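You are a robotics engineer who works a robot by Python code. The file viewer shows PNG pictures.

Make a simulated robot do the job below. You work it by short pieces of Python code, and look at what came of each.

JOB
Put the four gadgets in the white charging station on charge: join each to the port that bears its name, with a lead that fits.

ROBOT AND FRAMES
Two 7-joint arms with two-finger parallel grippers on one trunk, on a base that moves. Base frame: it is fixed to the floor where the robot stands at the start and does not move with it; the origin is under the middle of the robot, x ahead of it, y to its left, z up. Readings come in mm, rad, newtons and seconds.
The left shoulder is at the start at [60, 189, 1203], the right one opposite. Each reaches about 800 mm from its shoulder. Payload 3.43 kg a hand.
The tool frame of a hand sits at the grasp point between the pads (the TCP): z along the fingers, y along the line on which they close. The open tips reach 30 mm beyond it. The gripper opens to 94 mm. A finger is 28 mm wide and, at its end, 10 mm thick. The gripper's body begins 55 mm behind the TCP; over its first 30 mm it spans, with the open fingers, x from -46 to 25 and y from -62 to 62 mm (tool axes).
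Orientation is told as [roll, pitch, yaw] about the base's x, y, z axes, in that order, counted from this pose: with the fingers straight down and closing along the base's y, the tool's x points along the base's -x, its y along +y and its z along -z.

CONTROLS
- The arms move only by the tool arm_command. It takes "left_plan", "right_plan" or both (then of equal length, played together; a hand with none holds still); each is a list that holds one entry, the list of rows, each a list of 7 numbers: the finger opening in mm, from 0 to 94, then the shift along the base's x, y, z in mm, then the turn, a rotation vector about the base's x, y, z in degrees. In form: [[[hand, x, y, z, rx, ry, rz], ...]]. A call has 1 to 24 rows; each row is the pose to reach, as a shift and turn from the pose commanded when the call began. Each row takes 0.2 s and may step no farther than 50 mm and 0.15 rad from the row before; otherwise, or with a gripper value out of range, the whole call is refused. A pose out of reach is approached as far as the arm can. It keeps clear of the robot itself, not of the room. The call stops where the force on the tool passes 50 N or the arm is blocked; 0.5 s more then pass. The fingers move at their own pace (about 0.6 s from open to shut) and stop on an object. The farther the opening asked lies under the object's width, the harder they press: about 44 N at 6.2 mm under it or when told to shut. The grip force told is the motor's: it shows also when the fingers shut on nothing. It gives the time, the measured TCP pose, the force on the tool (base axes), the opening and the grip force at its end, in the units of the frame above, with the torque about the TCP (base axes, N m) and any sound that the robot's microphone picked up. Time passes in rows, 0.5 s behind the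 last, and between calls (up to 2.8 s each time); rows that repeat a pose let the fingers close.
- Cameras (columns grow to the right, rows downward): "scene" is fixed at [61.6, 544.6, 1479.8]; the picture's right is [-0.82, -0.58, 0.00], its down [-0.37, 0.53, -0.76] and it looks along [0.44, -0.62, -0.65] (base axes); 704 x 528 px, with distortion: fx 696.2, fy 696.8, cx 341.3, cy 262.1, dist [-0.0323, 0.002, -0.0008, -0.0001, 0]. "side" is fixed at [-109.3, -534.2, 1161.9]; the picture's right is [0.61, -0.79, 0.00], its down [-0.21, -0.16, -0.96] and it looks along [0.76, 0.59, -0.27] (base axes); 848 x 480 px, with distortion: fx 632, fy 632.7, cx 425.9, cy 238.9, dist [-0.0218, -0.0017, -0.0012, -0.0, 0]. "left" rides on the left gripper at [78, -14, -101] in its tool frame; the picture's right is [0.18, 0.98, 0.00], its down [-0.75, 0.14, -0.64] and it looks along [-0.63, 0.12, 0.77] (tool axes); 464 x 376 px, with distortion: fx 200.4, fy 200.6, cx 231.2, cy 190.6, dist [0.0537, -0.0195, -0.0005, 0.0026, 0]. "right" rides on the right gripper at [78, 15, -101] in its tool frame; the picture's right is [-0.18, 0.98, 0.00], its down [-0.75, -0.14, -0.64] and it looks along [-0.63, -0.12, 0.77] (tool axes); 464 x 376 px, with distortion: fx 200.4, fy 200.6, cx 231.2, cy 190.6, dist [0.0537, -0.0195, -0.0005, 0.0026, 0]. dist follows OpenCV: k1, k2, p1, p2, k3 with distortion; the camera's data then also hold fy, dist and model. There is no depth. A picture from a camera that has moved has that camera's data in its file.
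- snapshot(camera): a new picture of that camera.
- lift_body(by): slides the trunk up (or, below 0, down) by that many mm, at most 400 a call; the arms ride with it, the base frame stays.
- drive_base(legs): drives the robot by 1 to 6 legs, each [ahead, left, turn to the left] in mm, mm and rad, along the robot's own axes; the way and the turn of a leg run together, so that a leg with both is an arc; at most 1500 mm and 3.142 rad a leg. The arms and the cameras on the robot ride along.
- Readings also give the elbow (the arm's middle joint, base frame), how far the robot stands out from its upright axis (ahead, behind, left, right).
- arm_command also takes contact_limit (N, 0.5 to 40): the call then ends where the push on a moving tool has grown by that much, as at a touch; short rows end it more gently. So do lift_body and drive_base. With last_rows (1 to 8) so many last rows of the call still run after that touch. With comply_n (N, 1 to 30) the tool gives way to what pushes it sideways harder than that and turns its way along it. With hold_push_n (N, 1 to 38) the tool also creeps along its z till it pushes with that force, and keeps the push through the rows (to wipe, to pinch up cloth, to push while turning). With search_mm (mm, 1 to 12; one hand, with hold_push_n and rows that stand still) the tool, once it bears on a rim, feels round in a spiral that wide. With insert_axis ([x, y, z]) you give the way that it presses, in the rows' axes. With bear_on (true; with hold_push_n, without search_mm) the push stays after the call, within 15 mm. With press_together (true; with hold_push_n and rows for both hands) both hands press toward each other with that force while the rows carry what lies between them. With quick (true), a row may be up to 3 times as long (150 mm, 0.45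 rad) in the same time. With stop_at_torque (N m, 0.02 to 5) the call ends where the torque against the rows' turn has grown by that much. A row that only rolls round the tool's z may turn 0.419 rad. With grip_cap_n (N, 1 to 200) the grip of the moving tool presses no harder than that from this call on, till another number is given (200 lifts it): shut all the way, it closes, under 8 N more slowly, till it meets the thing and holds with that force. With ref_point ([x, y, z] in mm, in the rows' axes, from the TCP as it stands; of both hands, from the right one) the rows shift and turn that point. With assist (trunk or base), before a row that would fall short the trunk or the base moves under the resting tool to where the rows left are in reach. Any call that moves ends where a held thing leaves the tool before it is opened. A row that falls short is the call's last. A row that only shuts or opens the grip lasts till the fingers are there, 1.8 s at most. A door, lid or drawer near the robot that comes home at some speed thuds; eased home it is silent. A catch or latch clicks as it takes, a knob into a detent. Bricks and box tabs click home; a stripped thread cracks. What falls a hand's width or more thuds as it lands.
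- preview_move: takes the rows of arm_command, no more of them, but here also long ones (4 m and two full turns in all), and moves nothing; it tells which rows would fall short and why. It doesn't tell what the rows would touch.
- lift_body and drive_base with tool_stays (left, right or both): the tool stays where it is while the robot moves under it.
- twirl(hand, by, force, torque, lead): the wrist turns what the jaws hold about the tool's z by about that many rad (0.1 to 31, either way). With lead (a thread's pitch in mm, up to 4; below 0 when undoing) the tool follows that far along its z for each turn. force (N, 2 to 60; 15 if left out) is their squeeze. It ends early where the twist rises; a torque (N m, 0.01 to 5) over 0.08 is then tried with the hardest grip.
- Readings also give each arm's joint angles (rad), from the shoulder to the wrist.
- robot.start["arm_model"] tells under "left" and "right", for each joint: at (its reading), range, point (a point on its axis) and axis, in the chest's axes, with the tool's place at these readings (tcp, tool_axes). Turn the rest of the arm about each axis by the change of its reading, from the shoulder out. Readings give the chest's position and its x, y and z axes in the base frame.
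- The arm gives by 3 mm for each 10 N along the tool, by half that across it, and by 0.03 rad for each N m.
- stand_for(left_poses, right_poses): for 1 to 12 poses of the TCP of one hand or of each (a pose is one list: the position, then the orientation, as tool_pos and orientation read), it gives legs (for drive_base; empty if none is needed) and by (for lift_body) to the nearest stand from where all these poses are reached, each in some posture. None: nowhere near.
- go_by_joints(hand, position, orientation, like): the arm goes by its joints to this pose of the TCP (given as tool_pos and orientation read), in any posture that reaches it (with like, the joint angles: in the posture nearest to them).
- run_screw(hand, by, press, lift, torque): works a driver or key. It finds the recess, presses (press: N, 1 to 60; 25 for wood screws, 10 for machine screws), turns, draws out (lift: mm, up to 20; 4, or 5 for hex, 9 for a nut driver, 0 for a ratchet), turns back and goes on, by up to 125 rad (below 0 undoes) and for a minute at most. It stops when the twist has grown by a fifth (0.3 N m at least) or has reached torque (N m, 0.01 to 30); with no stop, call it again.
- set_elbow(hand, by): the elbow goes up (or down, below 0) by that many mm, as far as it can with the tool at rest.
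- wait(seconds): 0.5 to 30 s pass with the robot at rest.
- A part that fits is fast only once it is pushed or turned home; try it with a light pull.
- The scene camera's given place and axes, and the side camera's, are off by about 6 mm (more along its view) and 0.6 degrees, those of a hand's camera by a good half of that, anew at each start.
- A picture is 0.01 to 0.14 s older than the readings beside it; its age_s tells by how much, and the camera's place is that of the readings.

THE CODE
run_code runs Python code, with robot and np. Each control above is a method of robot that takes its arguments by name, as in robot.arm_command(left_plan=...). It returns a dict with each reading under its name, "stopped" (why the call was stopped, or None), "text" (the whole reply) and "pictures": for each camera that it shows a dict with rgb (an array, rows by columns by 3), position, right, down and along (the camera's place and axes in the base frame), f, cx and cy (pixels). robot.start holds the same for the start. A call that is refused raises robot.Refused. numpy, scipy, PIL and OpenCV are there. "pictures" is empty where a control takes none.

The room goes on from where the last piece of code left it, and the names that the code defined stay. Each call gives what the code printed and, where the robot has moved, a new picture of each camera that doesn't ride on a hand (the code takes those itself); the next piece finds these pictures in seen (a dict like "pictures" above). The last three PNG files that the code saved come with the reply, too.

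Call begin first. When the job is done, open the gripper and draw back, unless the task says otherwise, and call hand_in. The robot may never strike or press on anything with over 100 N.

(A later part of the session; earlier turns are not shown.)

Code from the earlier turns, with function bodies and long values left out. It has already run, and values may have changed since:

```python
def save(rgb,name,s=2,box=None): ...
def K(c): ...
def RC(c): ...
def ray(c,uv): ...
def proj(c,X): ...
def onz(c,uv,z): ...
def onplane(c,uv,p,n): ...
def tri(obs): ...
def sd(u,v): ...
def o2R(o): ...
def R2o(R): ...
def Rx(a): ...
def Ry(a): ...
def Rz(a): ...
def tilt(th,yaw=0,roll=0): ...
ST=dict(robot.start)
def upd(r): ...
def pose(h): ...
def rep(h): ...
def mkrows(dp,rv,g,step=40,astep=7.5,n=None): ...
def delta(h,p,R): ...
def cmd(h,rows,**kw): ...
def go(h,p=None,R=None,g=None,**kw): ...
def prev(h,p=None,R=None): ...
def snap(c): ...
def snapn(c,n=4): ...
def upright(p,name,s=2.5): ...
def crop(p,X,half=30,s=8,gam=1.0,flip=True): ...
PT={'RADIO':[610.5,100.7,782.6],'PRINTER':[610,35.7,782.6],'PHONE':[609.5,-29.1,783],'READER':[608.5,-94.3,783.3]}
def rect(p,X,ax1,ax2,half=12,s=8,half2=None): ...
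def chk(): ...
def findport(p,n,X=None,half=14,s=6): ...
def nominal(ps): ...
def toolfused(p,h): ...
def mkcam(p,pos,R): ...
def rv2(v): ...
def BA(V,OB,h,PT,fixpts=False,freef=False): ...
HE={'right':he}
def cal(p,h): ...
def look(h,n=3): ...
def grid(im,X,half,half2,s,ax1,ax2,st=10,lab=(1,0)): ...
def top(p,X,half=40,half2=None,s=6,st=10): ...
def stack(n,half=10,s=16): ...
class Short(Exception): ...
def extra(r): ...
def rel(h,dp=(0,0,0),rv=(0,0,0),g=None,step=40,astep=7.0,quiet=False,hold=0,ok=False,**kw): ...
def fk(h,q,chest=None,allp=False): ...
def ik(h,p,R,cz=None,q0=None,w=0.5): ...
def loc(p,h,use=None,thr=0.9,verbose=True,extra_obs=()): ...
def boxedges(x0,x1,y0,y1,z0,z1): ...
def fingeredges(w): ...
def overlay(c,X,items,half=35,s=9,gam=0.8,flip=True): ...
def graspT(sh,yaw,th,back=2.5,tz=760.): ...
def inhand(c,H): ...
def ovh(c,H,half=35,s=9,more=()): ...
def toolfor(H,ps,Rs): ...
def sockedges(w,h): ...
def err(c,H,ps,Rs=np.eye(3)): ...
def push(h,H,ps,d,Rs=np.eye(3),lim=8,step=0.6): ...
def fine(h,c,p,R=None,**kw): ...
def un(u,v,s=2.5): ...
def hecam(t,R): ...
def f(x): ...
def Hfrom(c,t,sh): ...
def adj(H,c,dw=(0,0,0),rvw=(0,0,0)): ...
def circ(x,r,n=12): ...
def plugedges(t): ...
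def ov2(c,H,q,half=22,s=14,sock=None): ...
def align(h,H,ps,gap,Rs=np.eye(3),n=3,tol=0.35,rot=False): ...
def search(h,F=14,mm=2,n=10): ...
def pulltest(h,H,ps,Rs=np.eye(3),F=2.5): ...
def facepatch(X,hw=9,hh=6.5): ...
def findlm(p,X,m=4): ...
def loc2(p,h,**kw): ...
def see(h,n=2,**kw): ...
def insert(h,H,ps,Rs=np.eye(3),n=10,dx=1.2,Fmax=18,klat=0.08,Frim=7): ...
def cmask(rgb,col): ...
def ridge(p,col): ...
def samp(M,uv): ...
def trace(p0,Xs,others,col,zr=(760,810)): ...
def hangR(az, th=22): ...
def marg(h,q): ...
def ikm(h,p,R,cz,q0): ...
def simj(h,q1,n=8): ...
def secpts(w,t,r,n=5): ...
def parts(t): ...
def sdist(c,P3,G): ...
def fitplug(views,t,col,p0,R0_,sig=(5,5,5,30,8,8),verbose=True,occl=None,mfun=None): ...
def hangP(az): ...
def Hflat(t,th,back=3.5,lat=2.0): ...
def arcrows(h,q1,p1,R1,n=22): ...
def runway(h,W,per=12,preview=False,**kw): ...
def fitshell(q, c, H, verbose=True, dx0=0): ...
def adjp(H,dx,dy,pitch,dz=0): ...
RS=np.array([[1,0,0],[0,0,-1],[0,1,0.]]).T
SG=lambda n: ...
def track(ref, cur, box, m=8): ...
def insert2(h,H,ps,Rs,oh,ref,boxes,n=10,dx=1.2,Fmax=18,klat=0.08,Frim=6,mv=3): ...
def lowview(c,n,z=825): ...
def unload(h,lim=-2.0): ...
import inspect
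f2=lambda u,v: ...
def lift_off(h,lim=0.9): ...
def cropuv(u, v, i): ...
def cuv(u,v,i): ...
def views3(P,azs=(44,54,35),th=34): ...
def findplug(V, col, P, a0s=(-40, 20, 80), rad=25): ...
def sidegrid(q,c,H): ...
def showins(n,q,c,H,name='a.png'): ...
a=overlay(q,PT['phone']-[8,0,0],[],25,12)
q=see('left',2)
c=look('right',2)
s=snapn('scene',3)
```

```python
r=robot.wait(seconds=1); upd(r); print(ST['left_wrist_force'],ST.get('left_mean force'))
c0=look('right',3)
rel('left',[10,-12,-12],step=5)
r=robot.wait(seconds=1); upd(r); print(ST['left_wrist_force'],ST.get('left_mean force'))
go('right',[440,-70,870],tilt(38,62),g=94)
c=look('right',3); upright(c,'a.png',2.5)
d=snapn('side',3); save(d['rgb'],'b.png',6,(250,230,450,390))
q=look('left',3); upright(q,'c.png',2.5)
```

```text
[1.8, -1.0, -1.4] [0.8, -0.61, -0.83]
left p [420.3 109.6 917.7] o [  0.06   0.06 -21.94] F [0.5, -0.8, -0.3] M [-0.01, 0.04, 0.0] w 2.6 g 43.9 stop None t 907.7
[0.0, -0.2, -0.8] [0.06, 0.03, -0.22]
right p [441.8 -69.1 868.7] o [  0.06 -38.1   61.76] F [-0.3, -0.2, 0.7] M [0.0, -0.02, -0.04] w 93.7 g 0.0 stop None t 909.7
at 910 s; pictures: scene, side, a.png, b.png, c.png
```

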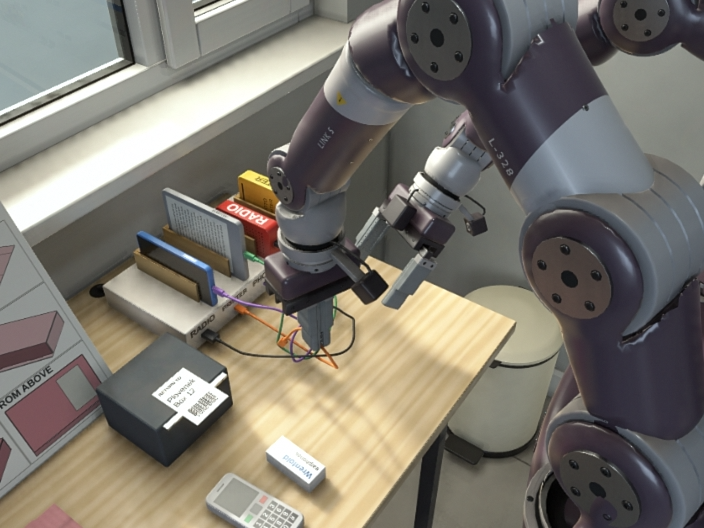

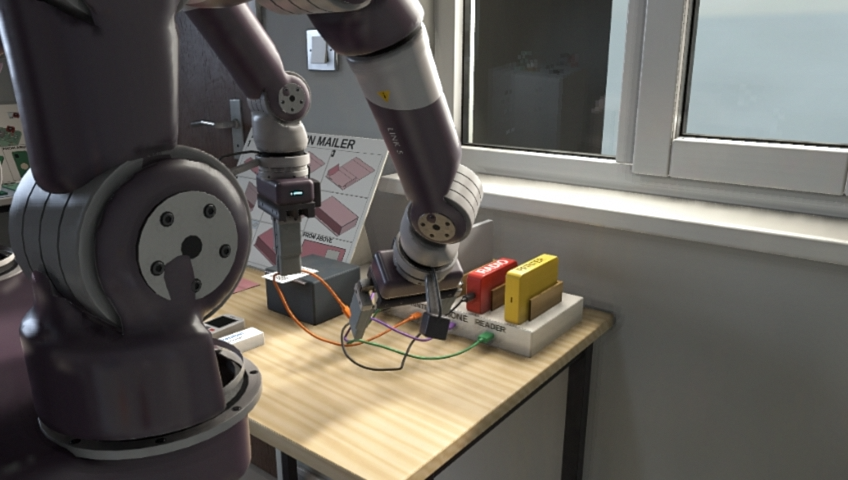

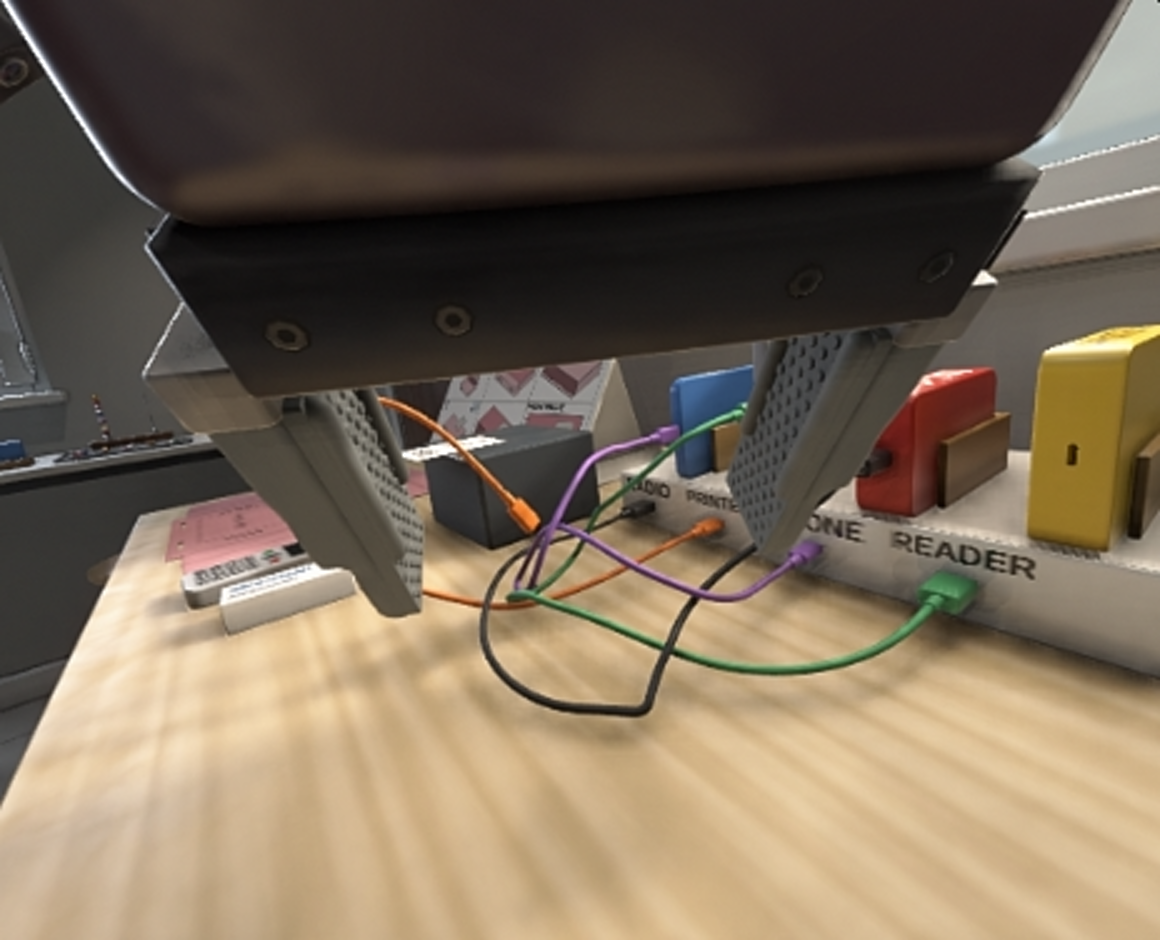

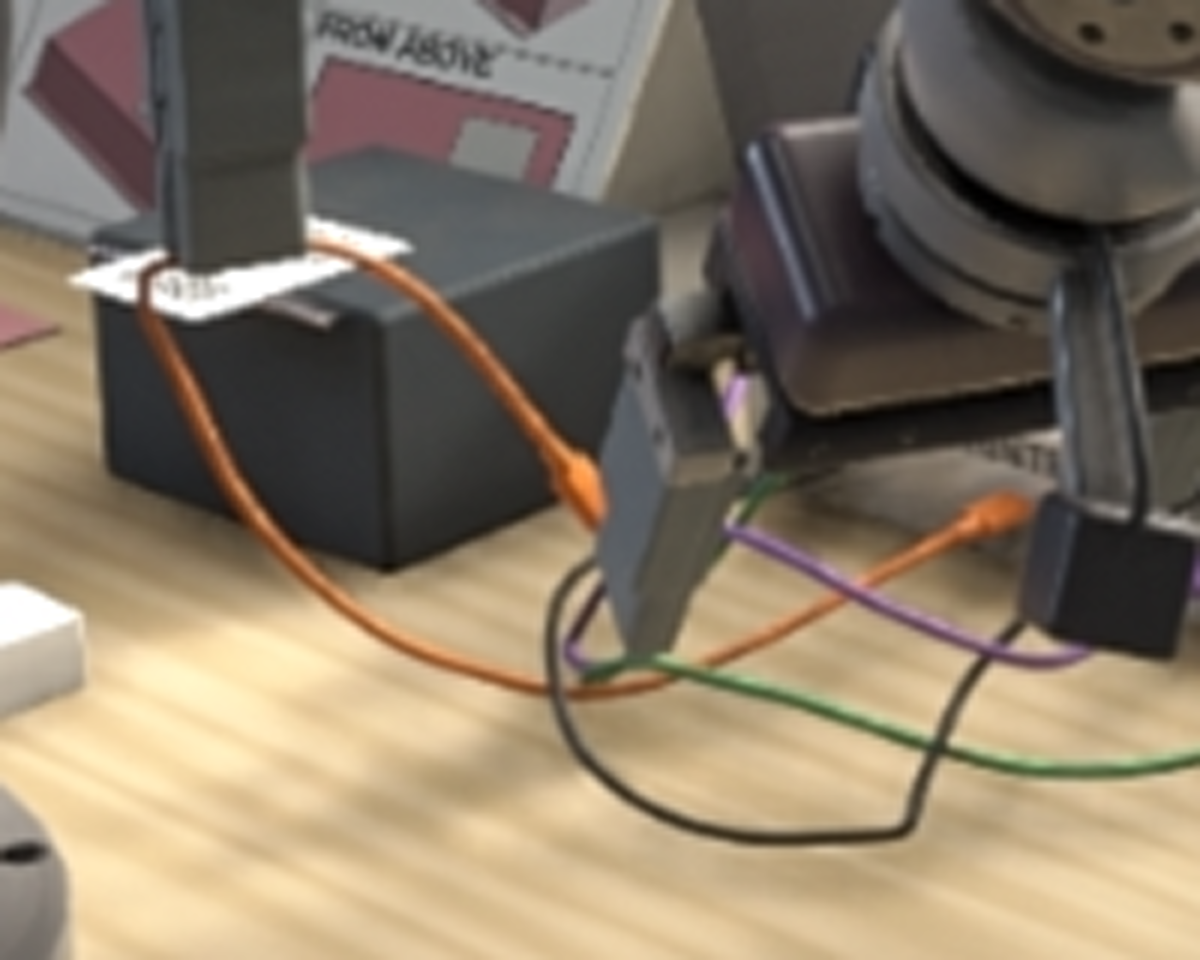

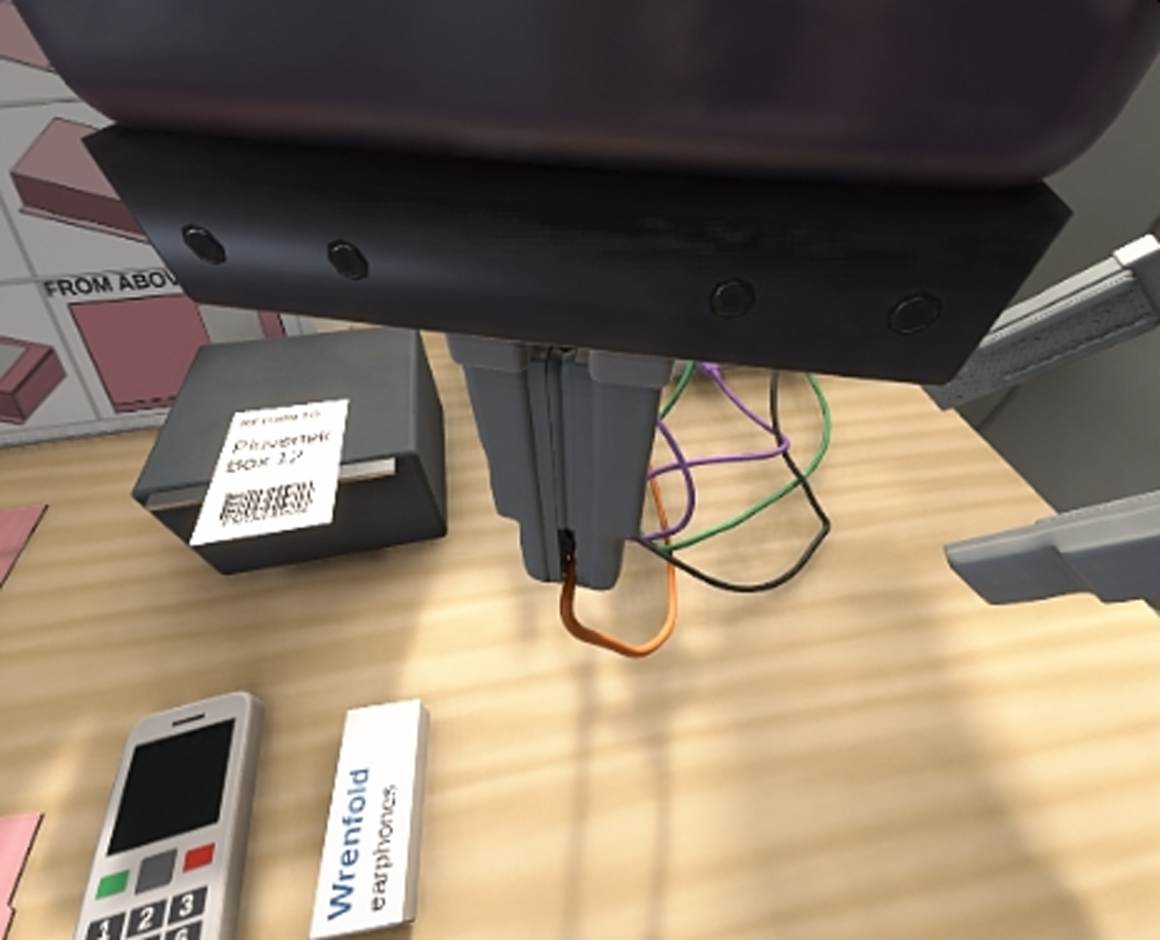

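```python
c1=see('right',3); ql=see('left',2,verbose=False)
go('right',[400,-45,872],tilt(38,58),g=94); c2=see('right',3)
go('right',[490,-70,900],tilt(32,80),g=94); c3=see('right',3)
save(np.hstack([np.ascontiguousarray(c['rgb'][::-1,::-1])[130:300,150:320] for c in (c1,c2,c3)]),'a.png',3)
```

```text
loc right tool [441.22 -68.91 869.3 ] [  0.07 -38.12  61.99] corr [-1.28  1.15  0.04  0.02  0.04  0.22] {'printer': 0.03, 't8': 0.05, 't9': 0.04, 't10': 0.05, 't11': 0.07}
right p [401.7 -46.2 874.3] o [ -0.63 -38.04  58.38] F [0.0, 1.1, 0.1] M [0.0, -0.02, 0.01] w 93.7 g 0.1 stop None t 910.7
loc right tool [402.02 -45.33 874.33] [ -0.46 -38.11  58.55] corr [-0.53  1.11  0.03  0.08  0.03  0.23] {'printer': 0.01, 't10': 0.11, 't11': 0.1}
right p [489.4 -66.9 898.7] o [  0.29 -31.97  80.21] F [0.3, 0.1, 0.0] M [0.01, 0.01, 0.0] w 93.7 g 0.2 stop None t 912.6
loc right tool [488.56 -66.74 898.78] [  0.38 -32.01  80.42] corr [-1.36  0.96  0.11  0.07  0.1   0.25] {'t8': 0.03, 't9': 0.02, 't10': 0.06, 't11': 0.03}
at 913 s; pictures: scene, side, a.png
```

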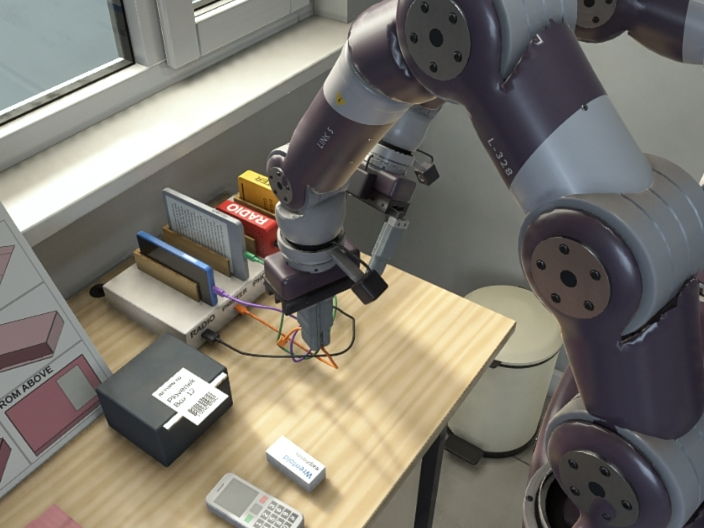

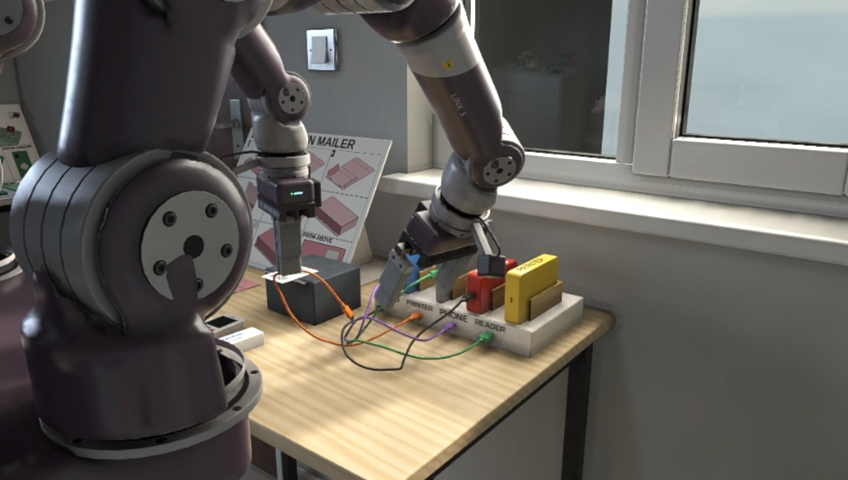

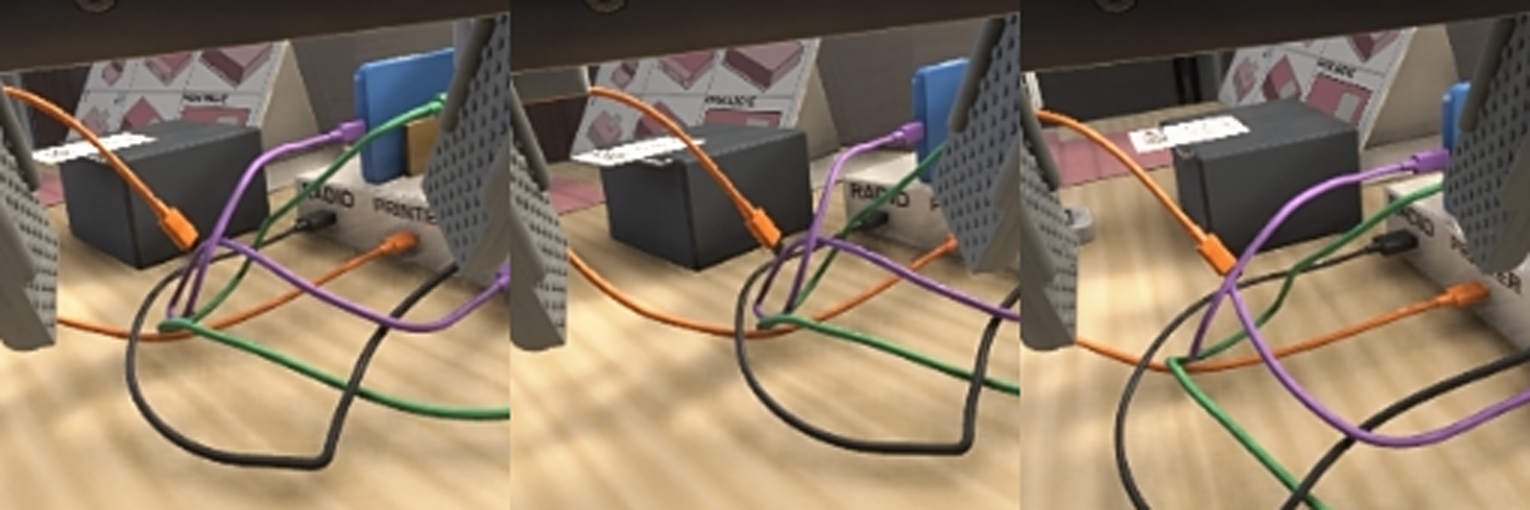

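```python
X,e=tri([(c1,cropuv(179,228,0)),(c2,cropuv(762,228,1)),(c3,cropuv(1215,255,2))]); print(X,e)
def plugframe(yaw,pitch,tw):
    x=Rz(yaw)@np.array([np.cos(np.radians(pitch)),0,-np.sin(np.radians(pitch))]); y=Rz(yaw)@[0,1,0.]
    return np.array([x,y,np.cross(x,y)]).T@rv2([tw,0,0])
fs=[]
for tw in (-60,-20,20,60):
    R0_=plugframe(-22,50,tw); fs.append(fitplug([c1,c2,c3],'C','orange',X+R0_[:,0]*9,R0_,sig=(5,5,5,30,15,15)))
pp,PR,cost=min(fs,key=lambda t:t[2])
tp,TR=ql['tool']; print('in left tool',TR.T@(pp-tp),TR.T@PR)
im=np.hstack([overlay(c,pp-PR[:,0]*8,[(plugedges('C'),pp,PR,(255,0,0))],22,9) for c in (c1,c2,c3)])
im2=np.hstack([overlay(c,pp-PR[:,0]*8,[],22,9) for c in (c1,c2,c3)]); save(np.vstack([im,im2]),'a.png',1)
```

```text
[500.73  79.83 813.31] [[-0.0, 0.0], [0.1, 0.1], [-0.0, -0.2]]
fit p [505.23  82.5  805.34] axis [ 0.49  0.38 -0.78] wide az 115.07241450272264 wide [-0.42  0.89  0.18] cost 86.7 grow 0.74 [-0.07  0.27  0.26  0.02 -0.11 -0.41]
fit p [508.    87.45 802.63] axis [ 0.47  0.74 -0.48] wide az 130.2101665761555 wide [-0.57  0.67  0.48] cost 56.8 grow -0.03 [-0.03  0.18  0.18  0.06 -0.09 -0.35]
fit p [509.75  86.63 803.5 ] axis [ 0.53  0.71 -0.46] wide az 7.1654622745000465 wide [0.6  0.08 0.8 ] cost 59.1 grow 0.07 [ 0.23  0.25  0.04  0.02 -0.25 -0.35]
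fit p [509.61  86.26 803.52] axis [ 0.53  0.71 -0.47] wide az 2.0401265031951525 wide [0.64 0.02 0.76] cost 58.0 grow 0.06 [ 0.16  0.29  0.07  0.01 -0.22 -0.41]
in left tool [-89.7   12.62 115.64] [[-0.16  0.78 -0.61]
 [ 0.86  0.41  0.29]
 [ 0.48 -0.48 -0.74]]
at 913 s; pictures: a.png
```

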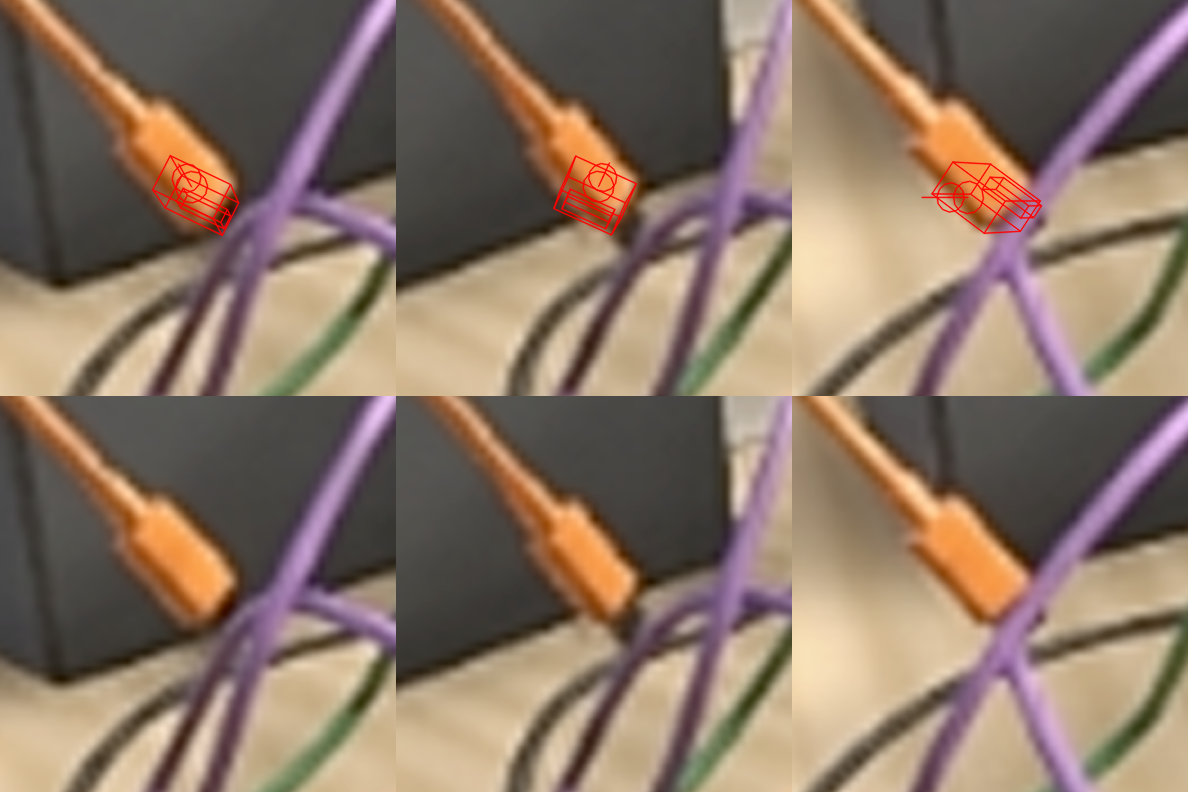

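```python
from scipy.spatial import cKDTree
def boxpts(lo,hi,s=5): return np.array(np.meshgrid(*[np.linspace(a,b,max(2,int((b-a)/s)+1)) for a,b in zip(lo,hi)])).reshape(3,-1).T
def handpts(h,g):
    sy=15 if h=='right' else -14
    P=[boxpts((-14,g/2,-52),(14,g/2+15,30)),boxpts((-14,-g/2-15,-52),(14,-g/2,30)),boxpts((-26,-48,-105),(26,48,-52)),boxpts((-46,-16,-110),(-26,16,-52)),
       boxpts((-33,-33,-220),(33,33,-105),8),boxpts((66,sy-18,-130),(108,sy+18,-92)),boxpts((30,sy-10,-140),(80,sy+10,-110))]
    return np.vstack(P)
def clear(pl,Rl,gl,pr,Rr,gr):
    A=pl+handpts('left',gl)@Rl.T; B=pr+handpts('right',gr)@Rr.T; return cKDTree(A).query(B)[0].min()
H=Hflat('C',32,5,2.0); H['p']=H['p']+[0,-1.0,0]
for th,pit,out,dn in ((0,50,91,112),(-12,58,72,124),(-20,63,58,131)):
  for yw in (-45,-55,-65):
    F=np.array([415,10,897.]); Rl=tilt(th,yw); pl=F-Rl[:,2]*30
    pp=pl+Rz(yw)@[out,0,-dn]; PR=plugframe(yw,pit,0)
    gp,gR=toolfor(H,pp,PR)
    a=ikm('left',pl,Rl,None,ST['left_joint angles']); b=ikm('right',gp,gR,None,[-0.1,0.2,1.0,1.6,1.8,0.8,0.3])
    print(th,yw,pp.round(),'L %.1f %.2f'%a[1:],'R',b[0],'%.1f %.2f'%b[1:],'clear %.0f'%clear(pl,Rl,3,gp,gR,24),'low %.0f'%(gp+handpts('right',24)@gR.T)[:,2].min())
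ip,iR=toolfor(H,PT['printer'],RS)
for cz in (None,1020,990): print(ip,ikm('right',ip,iR,cz,[-0.3,0.3,0.8,1.3,-0.4,0.4,0.7]))
print(ST['chest position'])
```

```text
0 -45 [479. -54. 815.] L 0.0 0.25 R [-0.2  -0.05  1.66  1.34  2.86  0.96 -0.7 ] 16.3 0.00 clear 4 low 802
0 -55 [467. -65. 815.] L 0.0 0.25 R [-0.14 -0.1   1.66  1.41  2.86  0.96 -0.66] 54.6 0.00 clear 4 low 802
0 -65 [453. -72. 815.] L 0.0 0.25 R [-0.08 -0.16  1.66  1.5   2.86  0.96 -0.61] 93.0 0.00 clear 4 low 802
-12 -45 [470. -45. 802.] L 4.4 0.00 R [-0.23 -0.03  1.66  1.34  2.86  0.94 -0.57] 6.2 0.00 clear 5 low 793
-12 -55 [460. -54. 802.] L 1.5 0.00 R [-0.17 -0.06  1.66  1.4   2.86  0.95 -0.53] 44.4 0.00 clear 5 low 793
-12 -65 [448. -61. 802.] L 0.0 0.00 R [-0.11 -0.11  1.66  1.47  2.86  0.96 -0.48] 82.8 0.00 clear 5 low 793
-20 -45 [463. -38. 794.] L 37.7 0.00 R [-0.26 -0.01  1.66  1.33  2.86  0.92 -0.49] 0.3 0.00 clear 7 low 787
-20 -55 [454. -46. 794.] L 33.4 0.00 R [-0.2  -0.05  1.66  1.39  2.86  0.93 -0.44] 38.5 0.00 clear 7 low 787
-20 -65 [444. -52. 794.] L 27.3 0.00 R [-0.14 -0.09  1.66  1.45  2.86  0.94 -0.39] 76.9 0.00 clear 7 low 787
[ 593.83 -121.41  858.14] (array([-0.15,  0.48,  0.79,  1.2 , -0.62,  0.14,  0.74]), np.float64(0.00031622813642667795), np.float64(0.7968025213365725))
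[ 593.83 -121.41  858.14] (array([-0.15,  0.38,  0.77,  1.22, -0.36,  0.23,  0.48]), np.float64(0.00018454945929617485), np.float64(0.6904220240807397))
[ 593.83 -121.41  858.14] (array([-0.15,  0.32,  0.75,  1.23, -0.28,  0.3 ,  0.4 ]), np.float64(0.00013214898769843677), np.float64(0.6350669097901914))
[1.3, 1.6, 1068.6]
at 913 s; pictures: none, as the robot has not moved
```

```python
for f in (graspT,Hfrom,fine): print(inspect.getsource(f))
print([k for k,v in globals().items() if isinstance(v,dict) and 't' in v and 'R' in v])
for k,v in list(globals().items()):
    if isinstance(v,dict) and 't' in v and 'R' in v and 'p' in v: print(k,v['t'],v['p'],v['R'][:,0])
gp,gR=graspT(np.array([470,-130,764.]),-40,7,3.5); print(gp,R2o(gR))
Hs=dict(t='C',p=gR.T@(np.array([470,-130,764.])-gp),R=gR.T@Rz(-40)); print(Hs)
ip,iR=toolfor(Hs,PT['printer'],RS); print(ip,iR)
for seed in ([0,0.5,0.6,1.3,-1.2,-1.4,0.5],[0,0.5,0.6,1.3,1.5,0.9,-1.5],[-0.3,0.5,0.6,1.3,-1.5,-1.2,1.5],[0.3,0.6,0.5,1.3,-1.5,-1.5,-1.5]):
    print(ikm('right',ip,iR,None,seed))
print(ikm('right',gp,gR,None,[-0.1,0.5,0.5,1.5,0,0.5,0.9]))
```

```text
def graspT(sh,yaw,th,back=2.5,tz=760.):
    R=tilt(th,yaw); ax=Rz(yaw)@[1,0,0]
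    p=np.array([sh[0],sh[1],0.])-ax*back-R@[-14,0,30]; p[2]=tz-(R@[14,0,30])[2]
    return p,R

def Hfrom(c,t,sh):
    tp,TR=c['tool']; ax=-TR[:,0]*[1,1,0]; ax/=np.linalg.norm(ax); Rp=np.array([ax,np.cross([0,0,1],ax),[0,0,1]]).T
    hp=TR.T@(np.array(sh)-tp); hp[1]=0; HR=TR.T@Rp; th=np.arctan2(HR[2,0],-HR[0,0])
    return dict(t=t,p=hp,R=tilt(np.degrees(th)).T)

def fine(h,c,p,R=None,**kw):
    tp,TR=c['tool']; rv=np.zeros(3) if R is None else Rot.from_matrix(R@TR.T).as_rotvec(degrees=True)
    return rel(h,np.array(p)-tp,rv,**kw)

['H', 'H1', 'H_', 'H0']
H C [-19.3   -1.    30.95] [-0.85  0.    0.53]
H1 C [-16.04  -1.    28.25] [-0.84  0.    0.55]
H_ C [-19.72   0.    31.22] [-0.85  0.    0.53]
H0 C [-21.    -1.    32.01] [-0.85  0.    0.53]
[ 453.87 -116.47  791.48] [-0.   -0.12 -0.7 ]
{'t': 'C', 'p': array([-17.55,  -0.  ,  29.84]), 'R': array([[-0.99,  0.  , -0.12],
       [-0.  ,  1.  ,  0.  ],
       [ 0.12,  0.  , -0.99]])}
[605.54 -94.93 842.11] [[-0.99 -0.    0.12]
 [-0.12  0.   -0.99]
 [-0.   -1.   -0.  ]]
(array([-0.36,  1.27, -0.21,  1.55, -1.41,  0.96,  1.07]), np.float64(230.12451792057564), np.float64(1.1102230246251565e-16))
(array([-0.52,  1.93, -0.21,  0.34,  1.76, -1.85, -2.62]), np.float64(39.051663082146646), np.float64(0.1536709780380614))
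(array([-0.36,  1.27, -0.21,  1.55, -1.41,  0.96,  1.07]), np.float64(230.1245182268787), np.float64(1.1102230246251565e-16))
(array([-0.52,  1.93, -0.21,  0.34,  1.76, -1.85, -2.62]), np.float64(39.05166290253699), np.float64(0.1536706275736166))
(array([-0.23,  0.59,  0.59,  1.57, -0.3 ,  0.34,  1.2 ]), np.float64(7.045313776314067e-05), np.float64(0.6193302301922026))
at 913 s; pictures: none, as the robot has not moved
```

```python
RS2=Rx(90)
ip,iR=toolfor(Hs,PT['printer'],RS2); print(ip,iR)
for cz in (None,1000):
  for seed in ([0,0.5,0.6,1.3,-1.2,-1.4,0.5],[0,0.5,0.6,1.3,1.5,0.9,-1.5],[0.3,0.6,0.5,1.3,-1.5,-1.5,1.0]):
    print(cz,ikm('right',ip,iR,cz,seed))
P=ip+handpts('right',24)@iR.T
print('hand box',P.min(0),P.max(0)); m=(P[:,1]>-175); print('over station part',P[m].min(0),P[m].max(0))
print('camera',ip+iR@HE['right'][0])
```

```text
[ 605.54 -149.89  842.11] [[-0.99 -0.    0.12]
 [ 0.12  0.    0.99]
 [-0.    1.   -0.  ]]
None (array([ 0.31,  1.83, -0.06,  0.41, -1.68, -1.72,  2.54]), np.float64(0.022392224135811285), np.float64(0.2826047172854853))
None (array([ 0.14,  1.28, -0.21,  1.54,  1.56,  0.96, -1.04]), np.float64(193.78869036981885), np.float64(1.1102230246251565e-16))
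None (array([ 0.31,  1.83, -0.08,  0.42, -1.68, -1.72,  2.53]), np.float64(0.0206190335407882), np.float64(0.28295785042175847))
1000 (array([ 0.31,  1.41,  0.22,  0.62, -1.69, -1.72,  2.46]), np.float64(0.004683340993090584), np.float64(0.29128596225734005))
1000 (array([ 0.13,  1.11, -0.2 ,  1.64,  1.56,  0.96, -0.97]), np.float64(194.05026521564133), np.float64(1.1102230246251565e-16))
1000 (array([ 0.31,  1.42,  0.18,  0.66, -1.69, -1.71,  2.45]), np.float64(0.004212227770032286), np.float64(0.2923879263599767))
hand box [ 482.51 -372.27  794.11] [ 644.86 -118.41  890.11]
over station part [ 588.43 -174.36  815.11] [ 623.1  -118.41  869.11]
camera [ 518.41 -239.31  857.89]
at 913 s; pictures: none, as the robot has not moved
```

```python
go('right',[450,-160,920],tilt(33,70),g=94)
go('right',[400,-290,900],tilt(33,70),g=94)
go('left',[420,75,925],tilt(6,-40),step=8,contact_limit=2.5)
go('left',[400,35,918],tilt(6,-60),step=8,contact_limit=2.5)
c=look('right',2); upright(c,'a.png',2.5)
s=snapn('scene',3); save(s['rgb'],'c.png',4,(200,200,480,420))
d=snapn('side',3); save(d['rgb'],'b.png',5,(260,230,500,410))
```

```text
right p [ 449.  -162.4  919.7] o [ -0.23 -33.29  69.73] F [0.6, 0.0, 0.6] M [0.03, -0.01, -0.02] w 93.7 g 0.1 stop None t 913.6
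right p [ 399.6 -290.7  900.7] o [  0.4  -33.06  69.96] F [-0.9, -0.5, 0.4] M [0.03, 0.01, 0.0] w 93.7 g 0.1 stop None t 914.9
left p [419.9  74.2 923.6] o [ -0.29  -5.96 -39.94] F [-0.1, 0.1, -0.6] M [0.03, -0.01, -0.03] w 2.6 g 44.2 stop None t 917.4
left p [398.9  34.8 920.7] o [ -0.11  -6.02 -59.87] F [0.7, 0.5, -0.7] M [0.03, -0.01, -0.02] w 2.6 g 44.0 stop None t 919.6
at 922 s; pictures: scene, side, a.png, c.png, b.png
```

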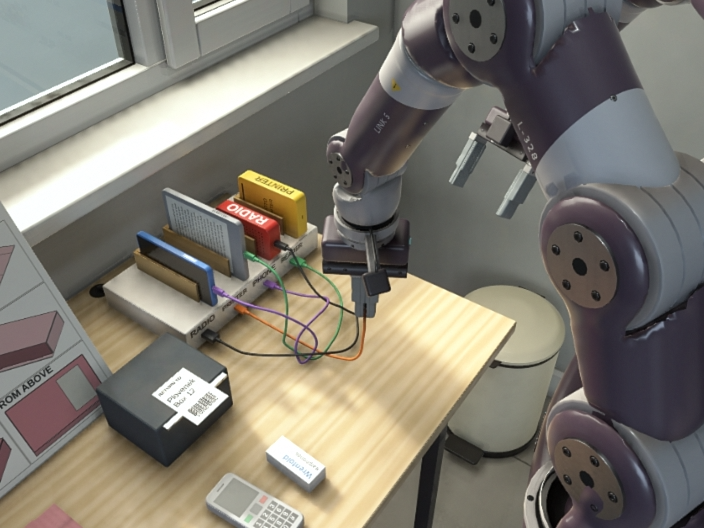

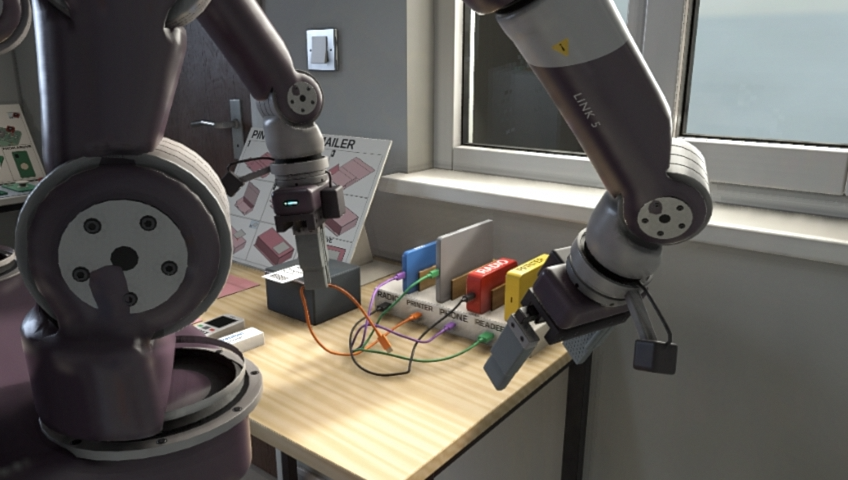

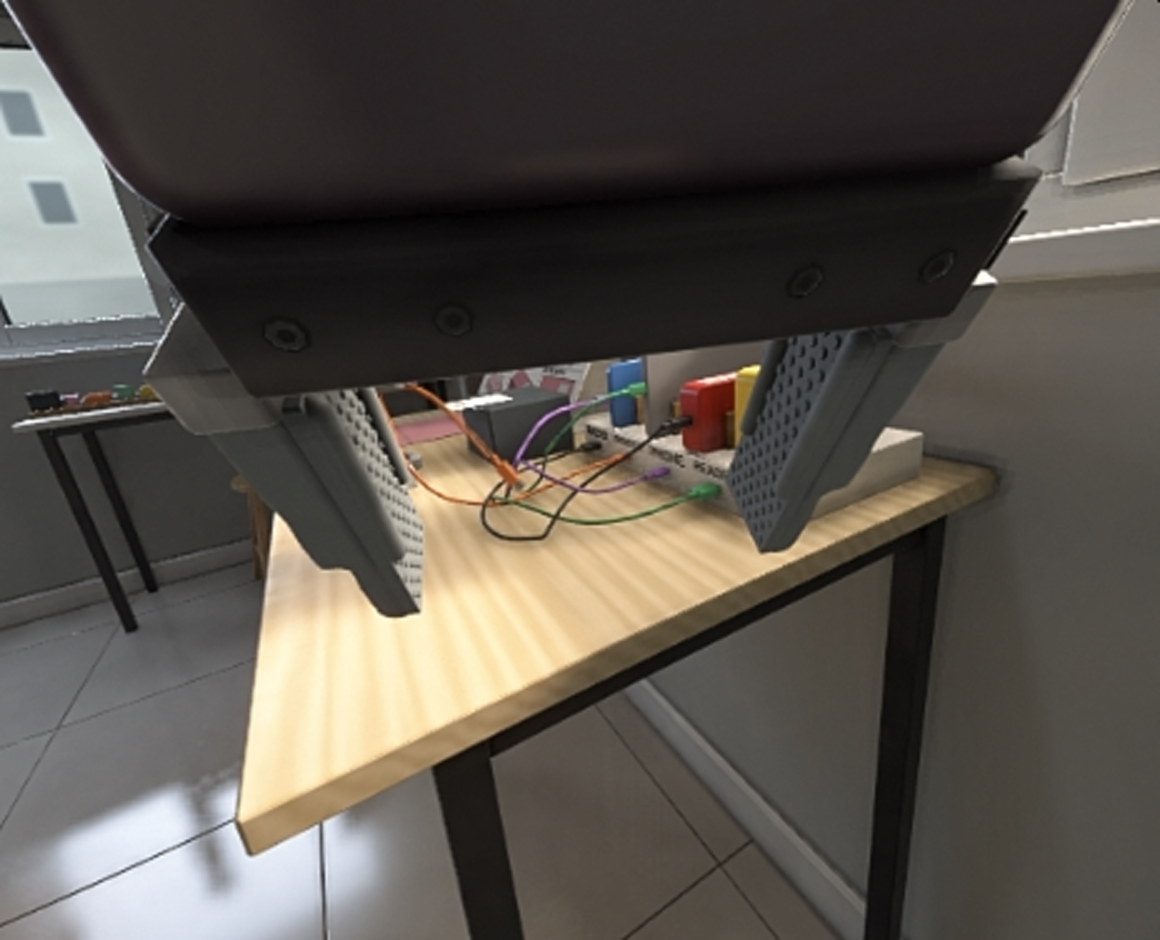

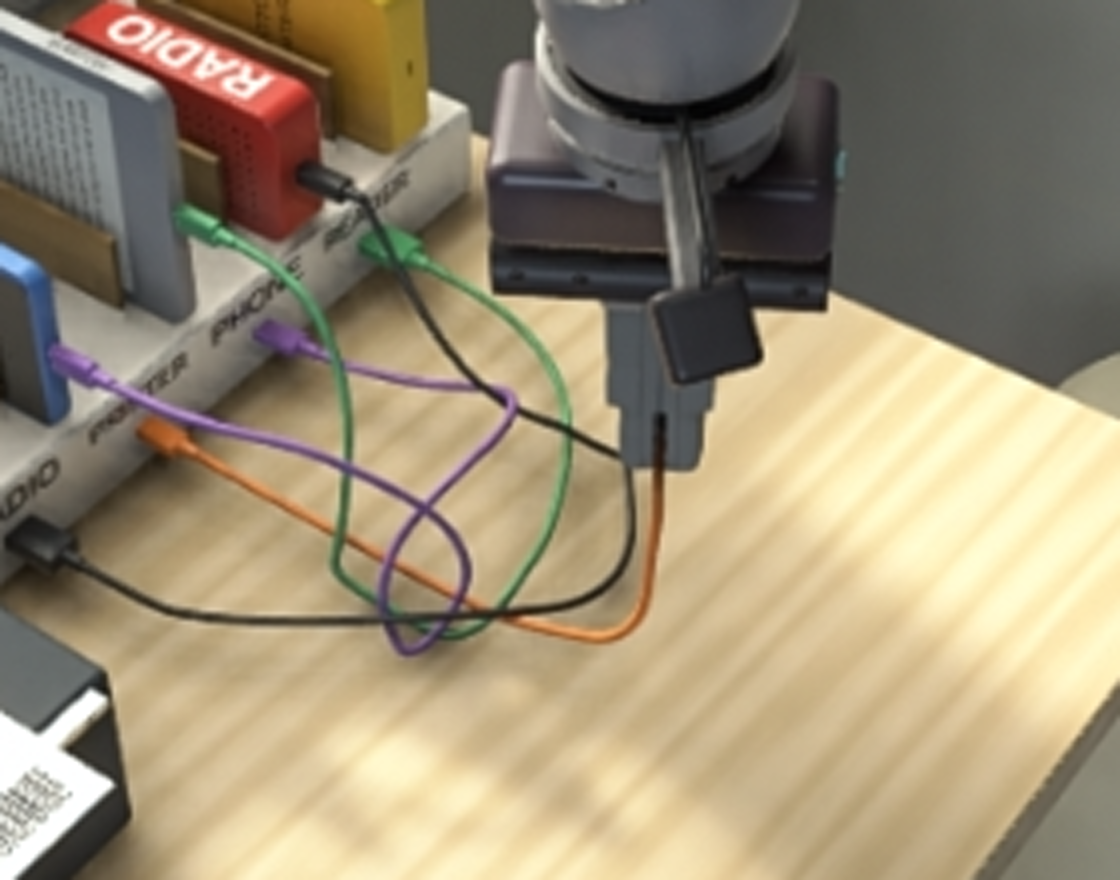

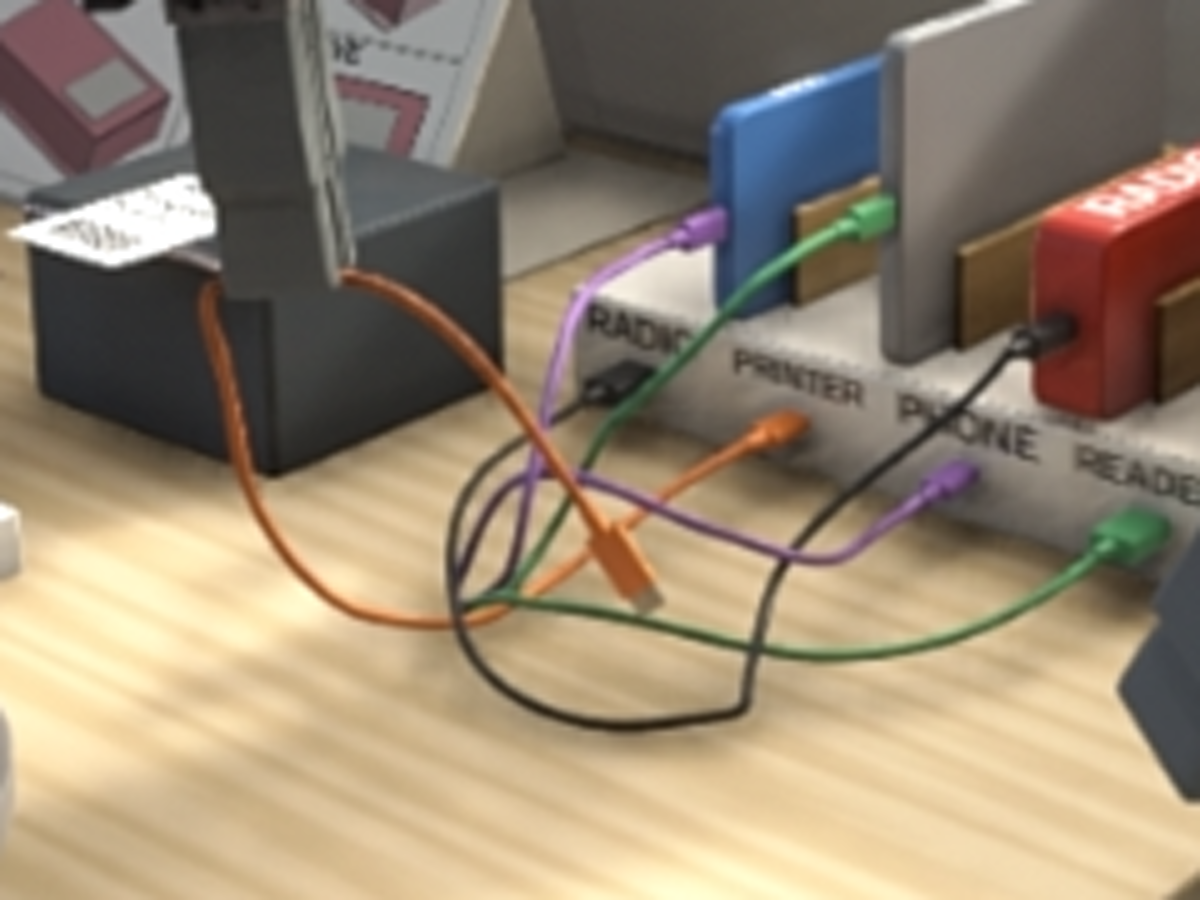

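```python
import inspect
sd=snapn('side',3); sc=snapn('scene',3); cr=snapn('right',3)
save(sd['rgb'],'a.png',1.5); save(sc['rgb'],'b.png',1.5); save(cr['rgb'][::-1,::-1].copy(),'c.png',2.2)
rep('left'); rep('right')
```

```text
left p [398.9  34.8 920.7] o [ -0.11  -6.02 -59.87] F [0.7, 0.5, -0.7] M [0.03, -0.01, -0.02] w 2.6 g 44.0 stop None t 919.6
right p [ 399.7 -291.   900.8] o [  0.4  -32.89  70.07] F [0.2, 0.2, -0.4] M [0.0, -0.01, 0.0] w 93.7 g 0.1 stop None t 919.6
at 922 s; pictures: a.png, b.png, c.png
```

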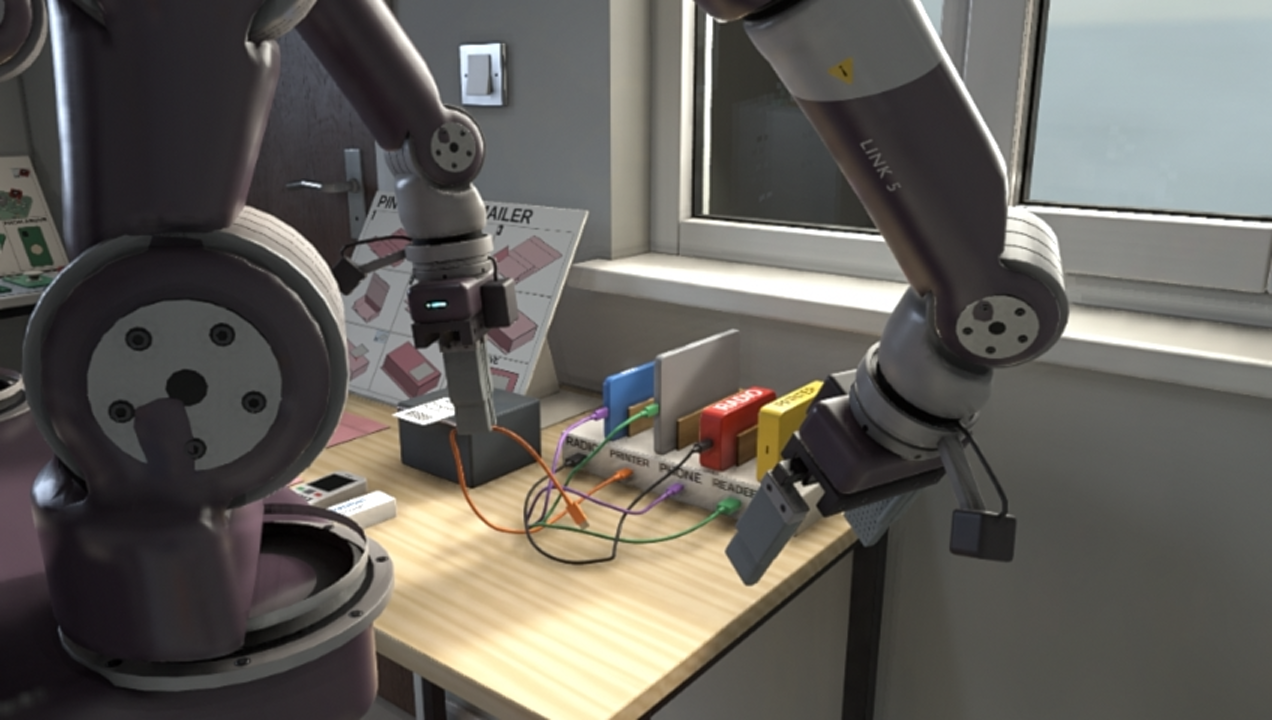

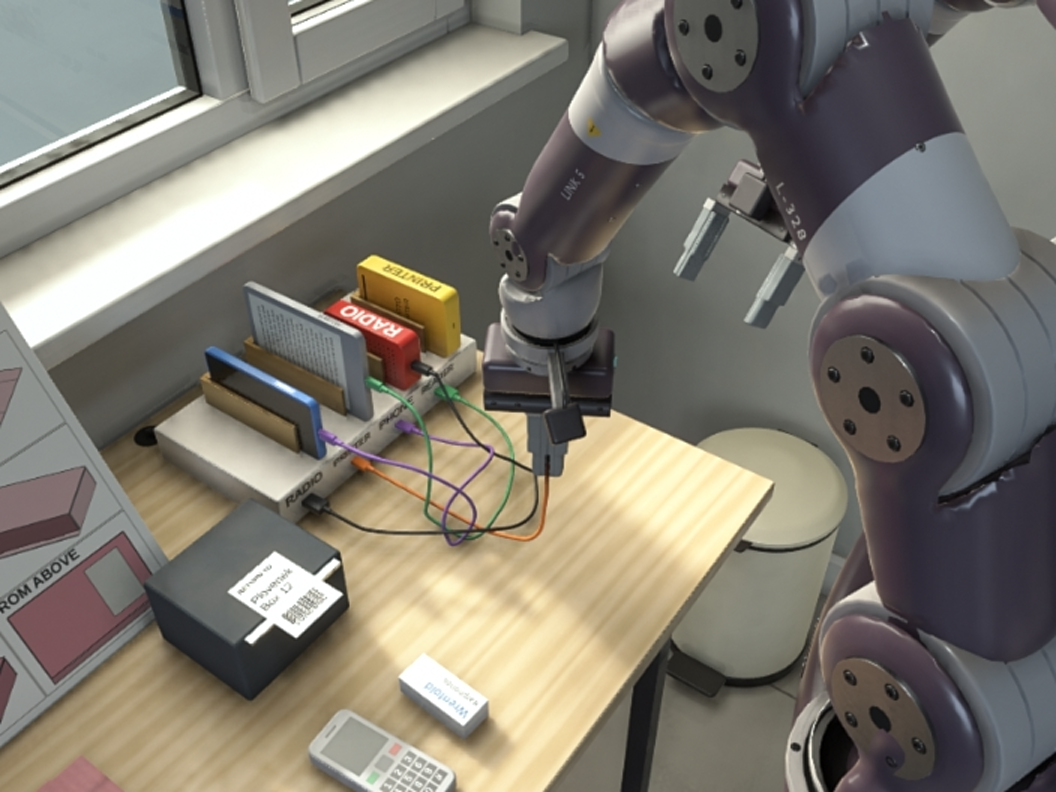

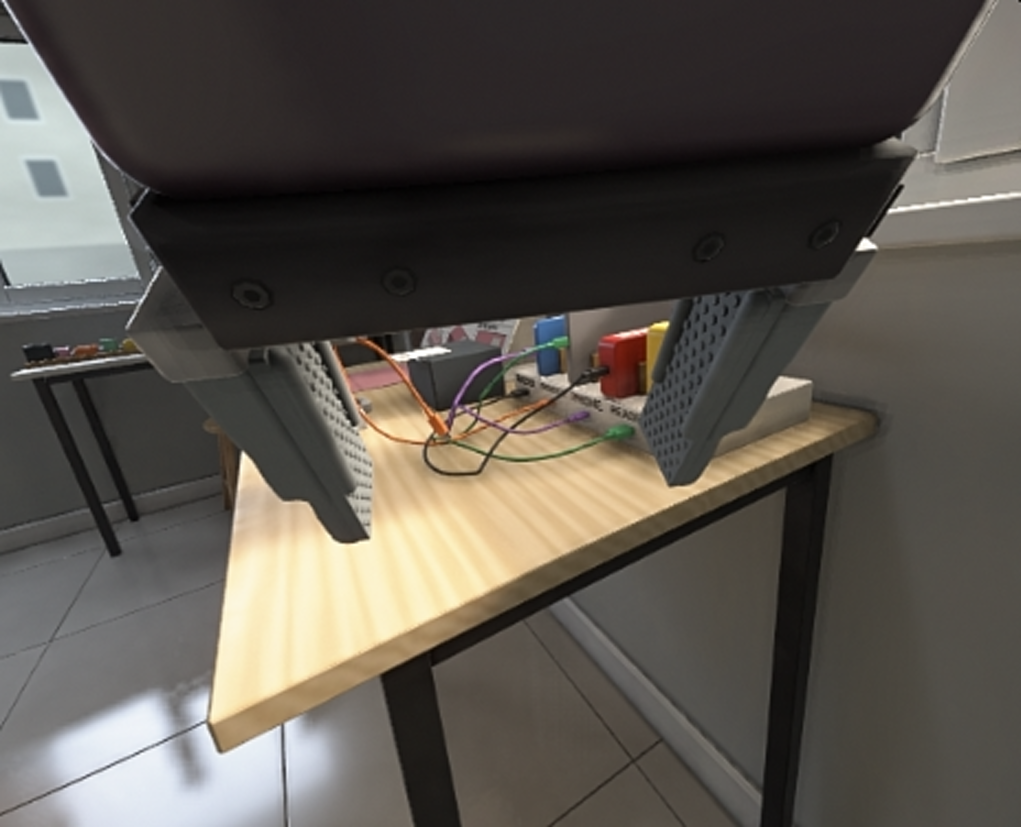

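```python
def shots(box=(260,220,560,440),s=4):
    sd=snapn('side',3); cr=snapn('right',3)
    save(sd['rgb'],'a.png',s,box); save(cr['rgb'][::-1,::-1].copy(),'b.png',4,(120,120,340,300))
    return sd,cr
go('left',[380,4,905],tilt(3,-60),step=8,contact_limit=2.5,ok=True)
sd,cr=shots()
```

```text
left p [379.7   4.7 903. ] o [  0.17  -3.04 -60.1 ] F [0.5, -0.7, 0.1] M [-0.02, 0.03, 0.01] w 2.6 g 44.2 stop None t 923.7
at 924 s; pictures: scene, side, a.png, b.png
```

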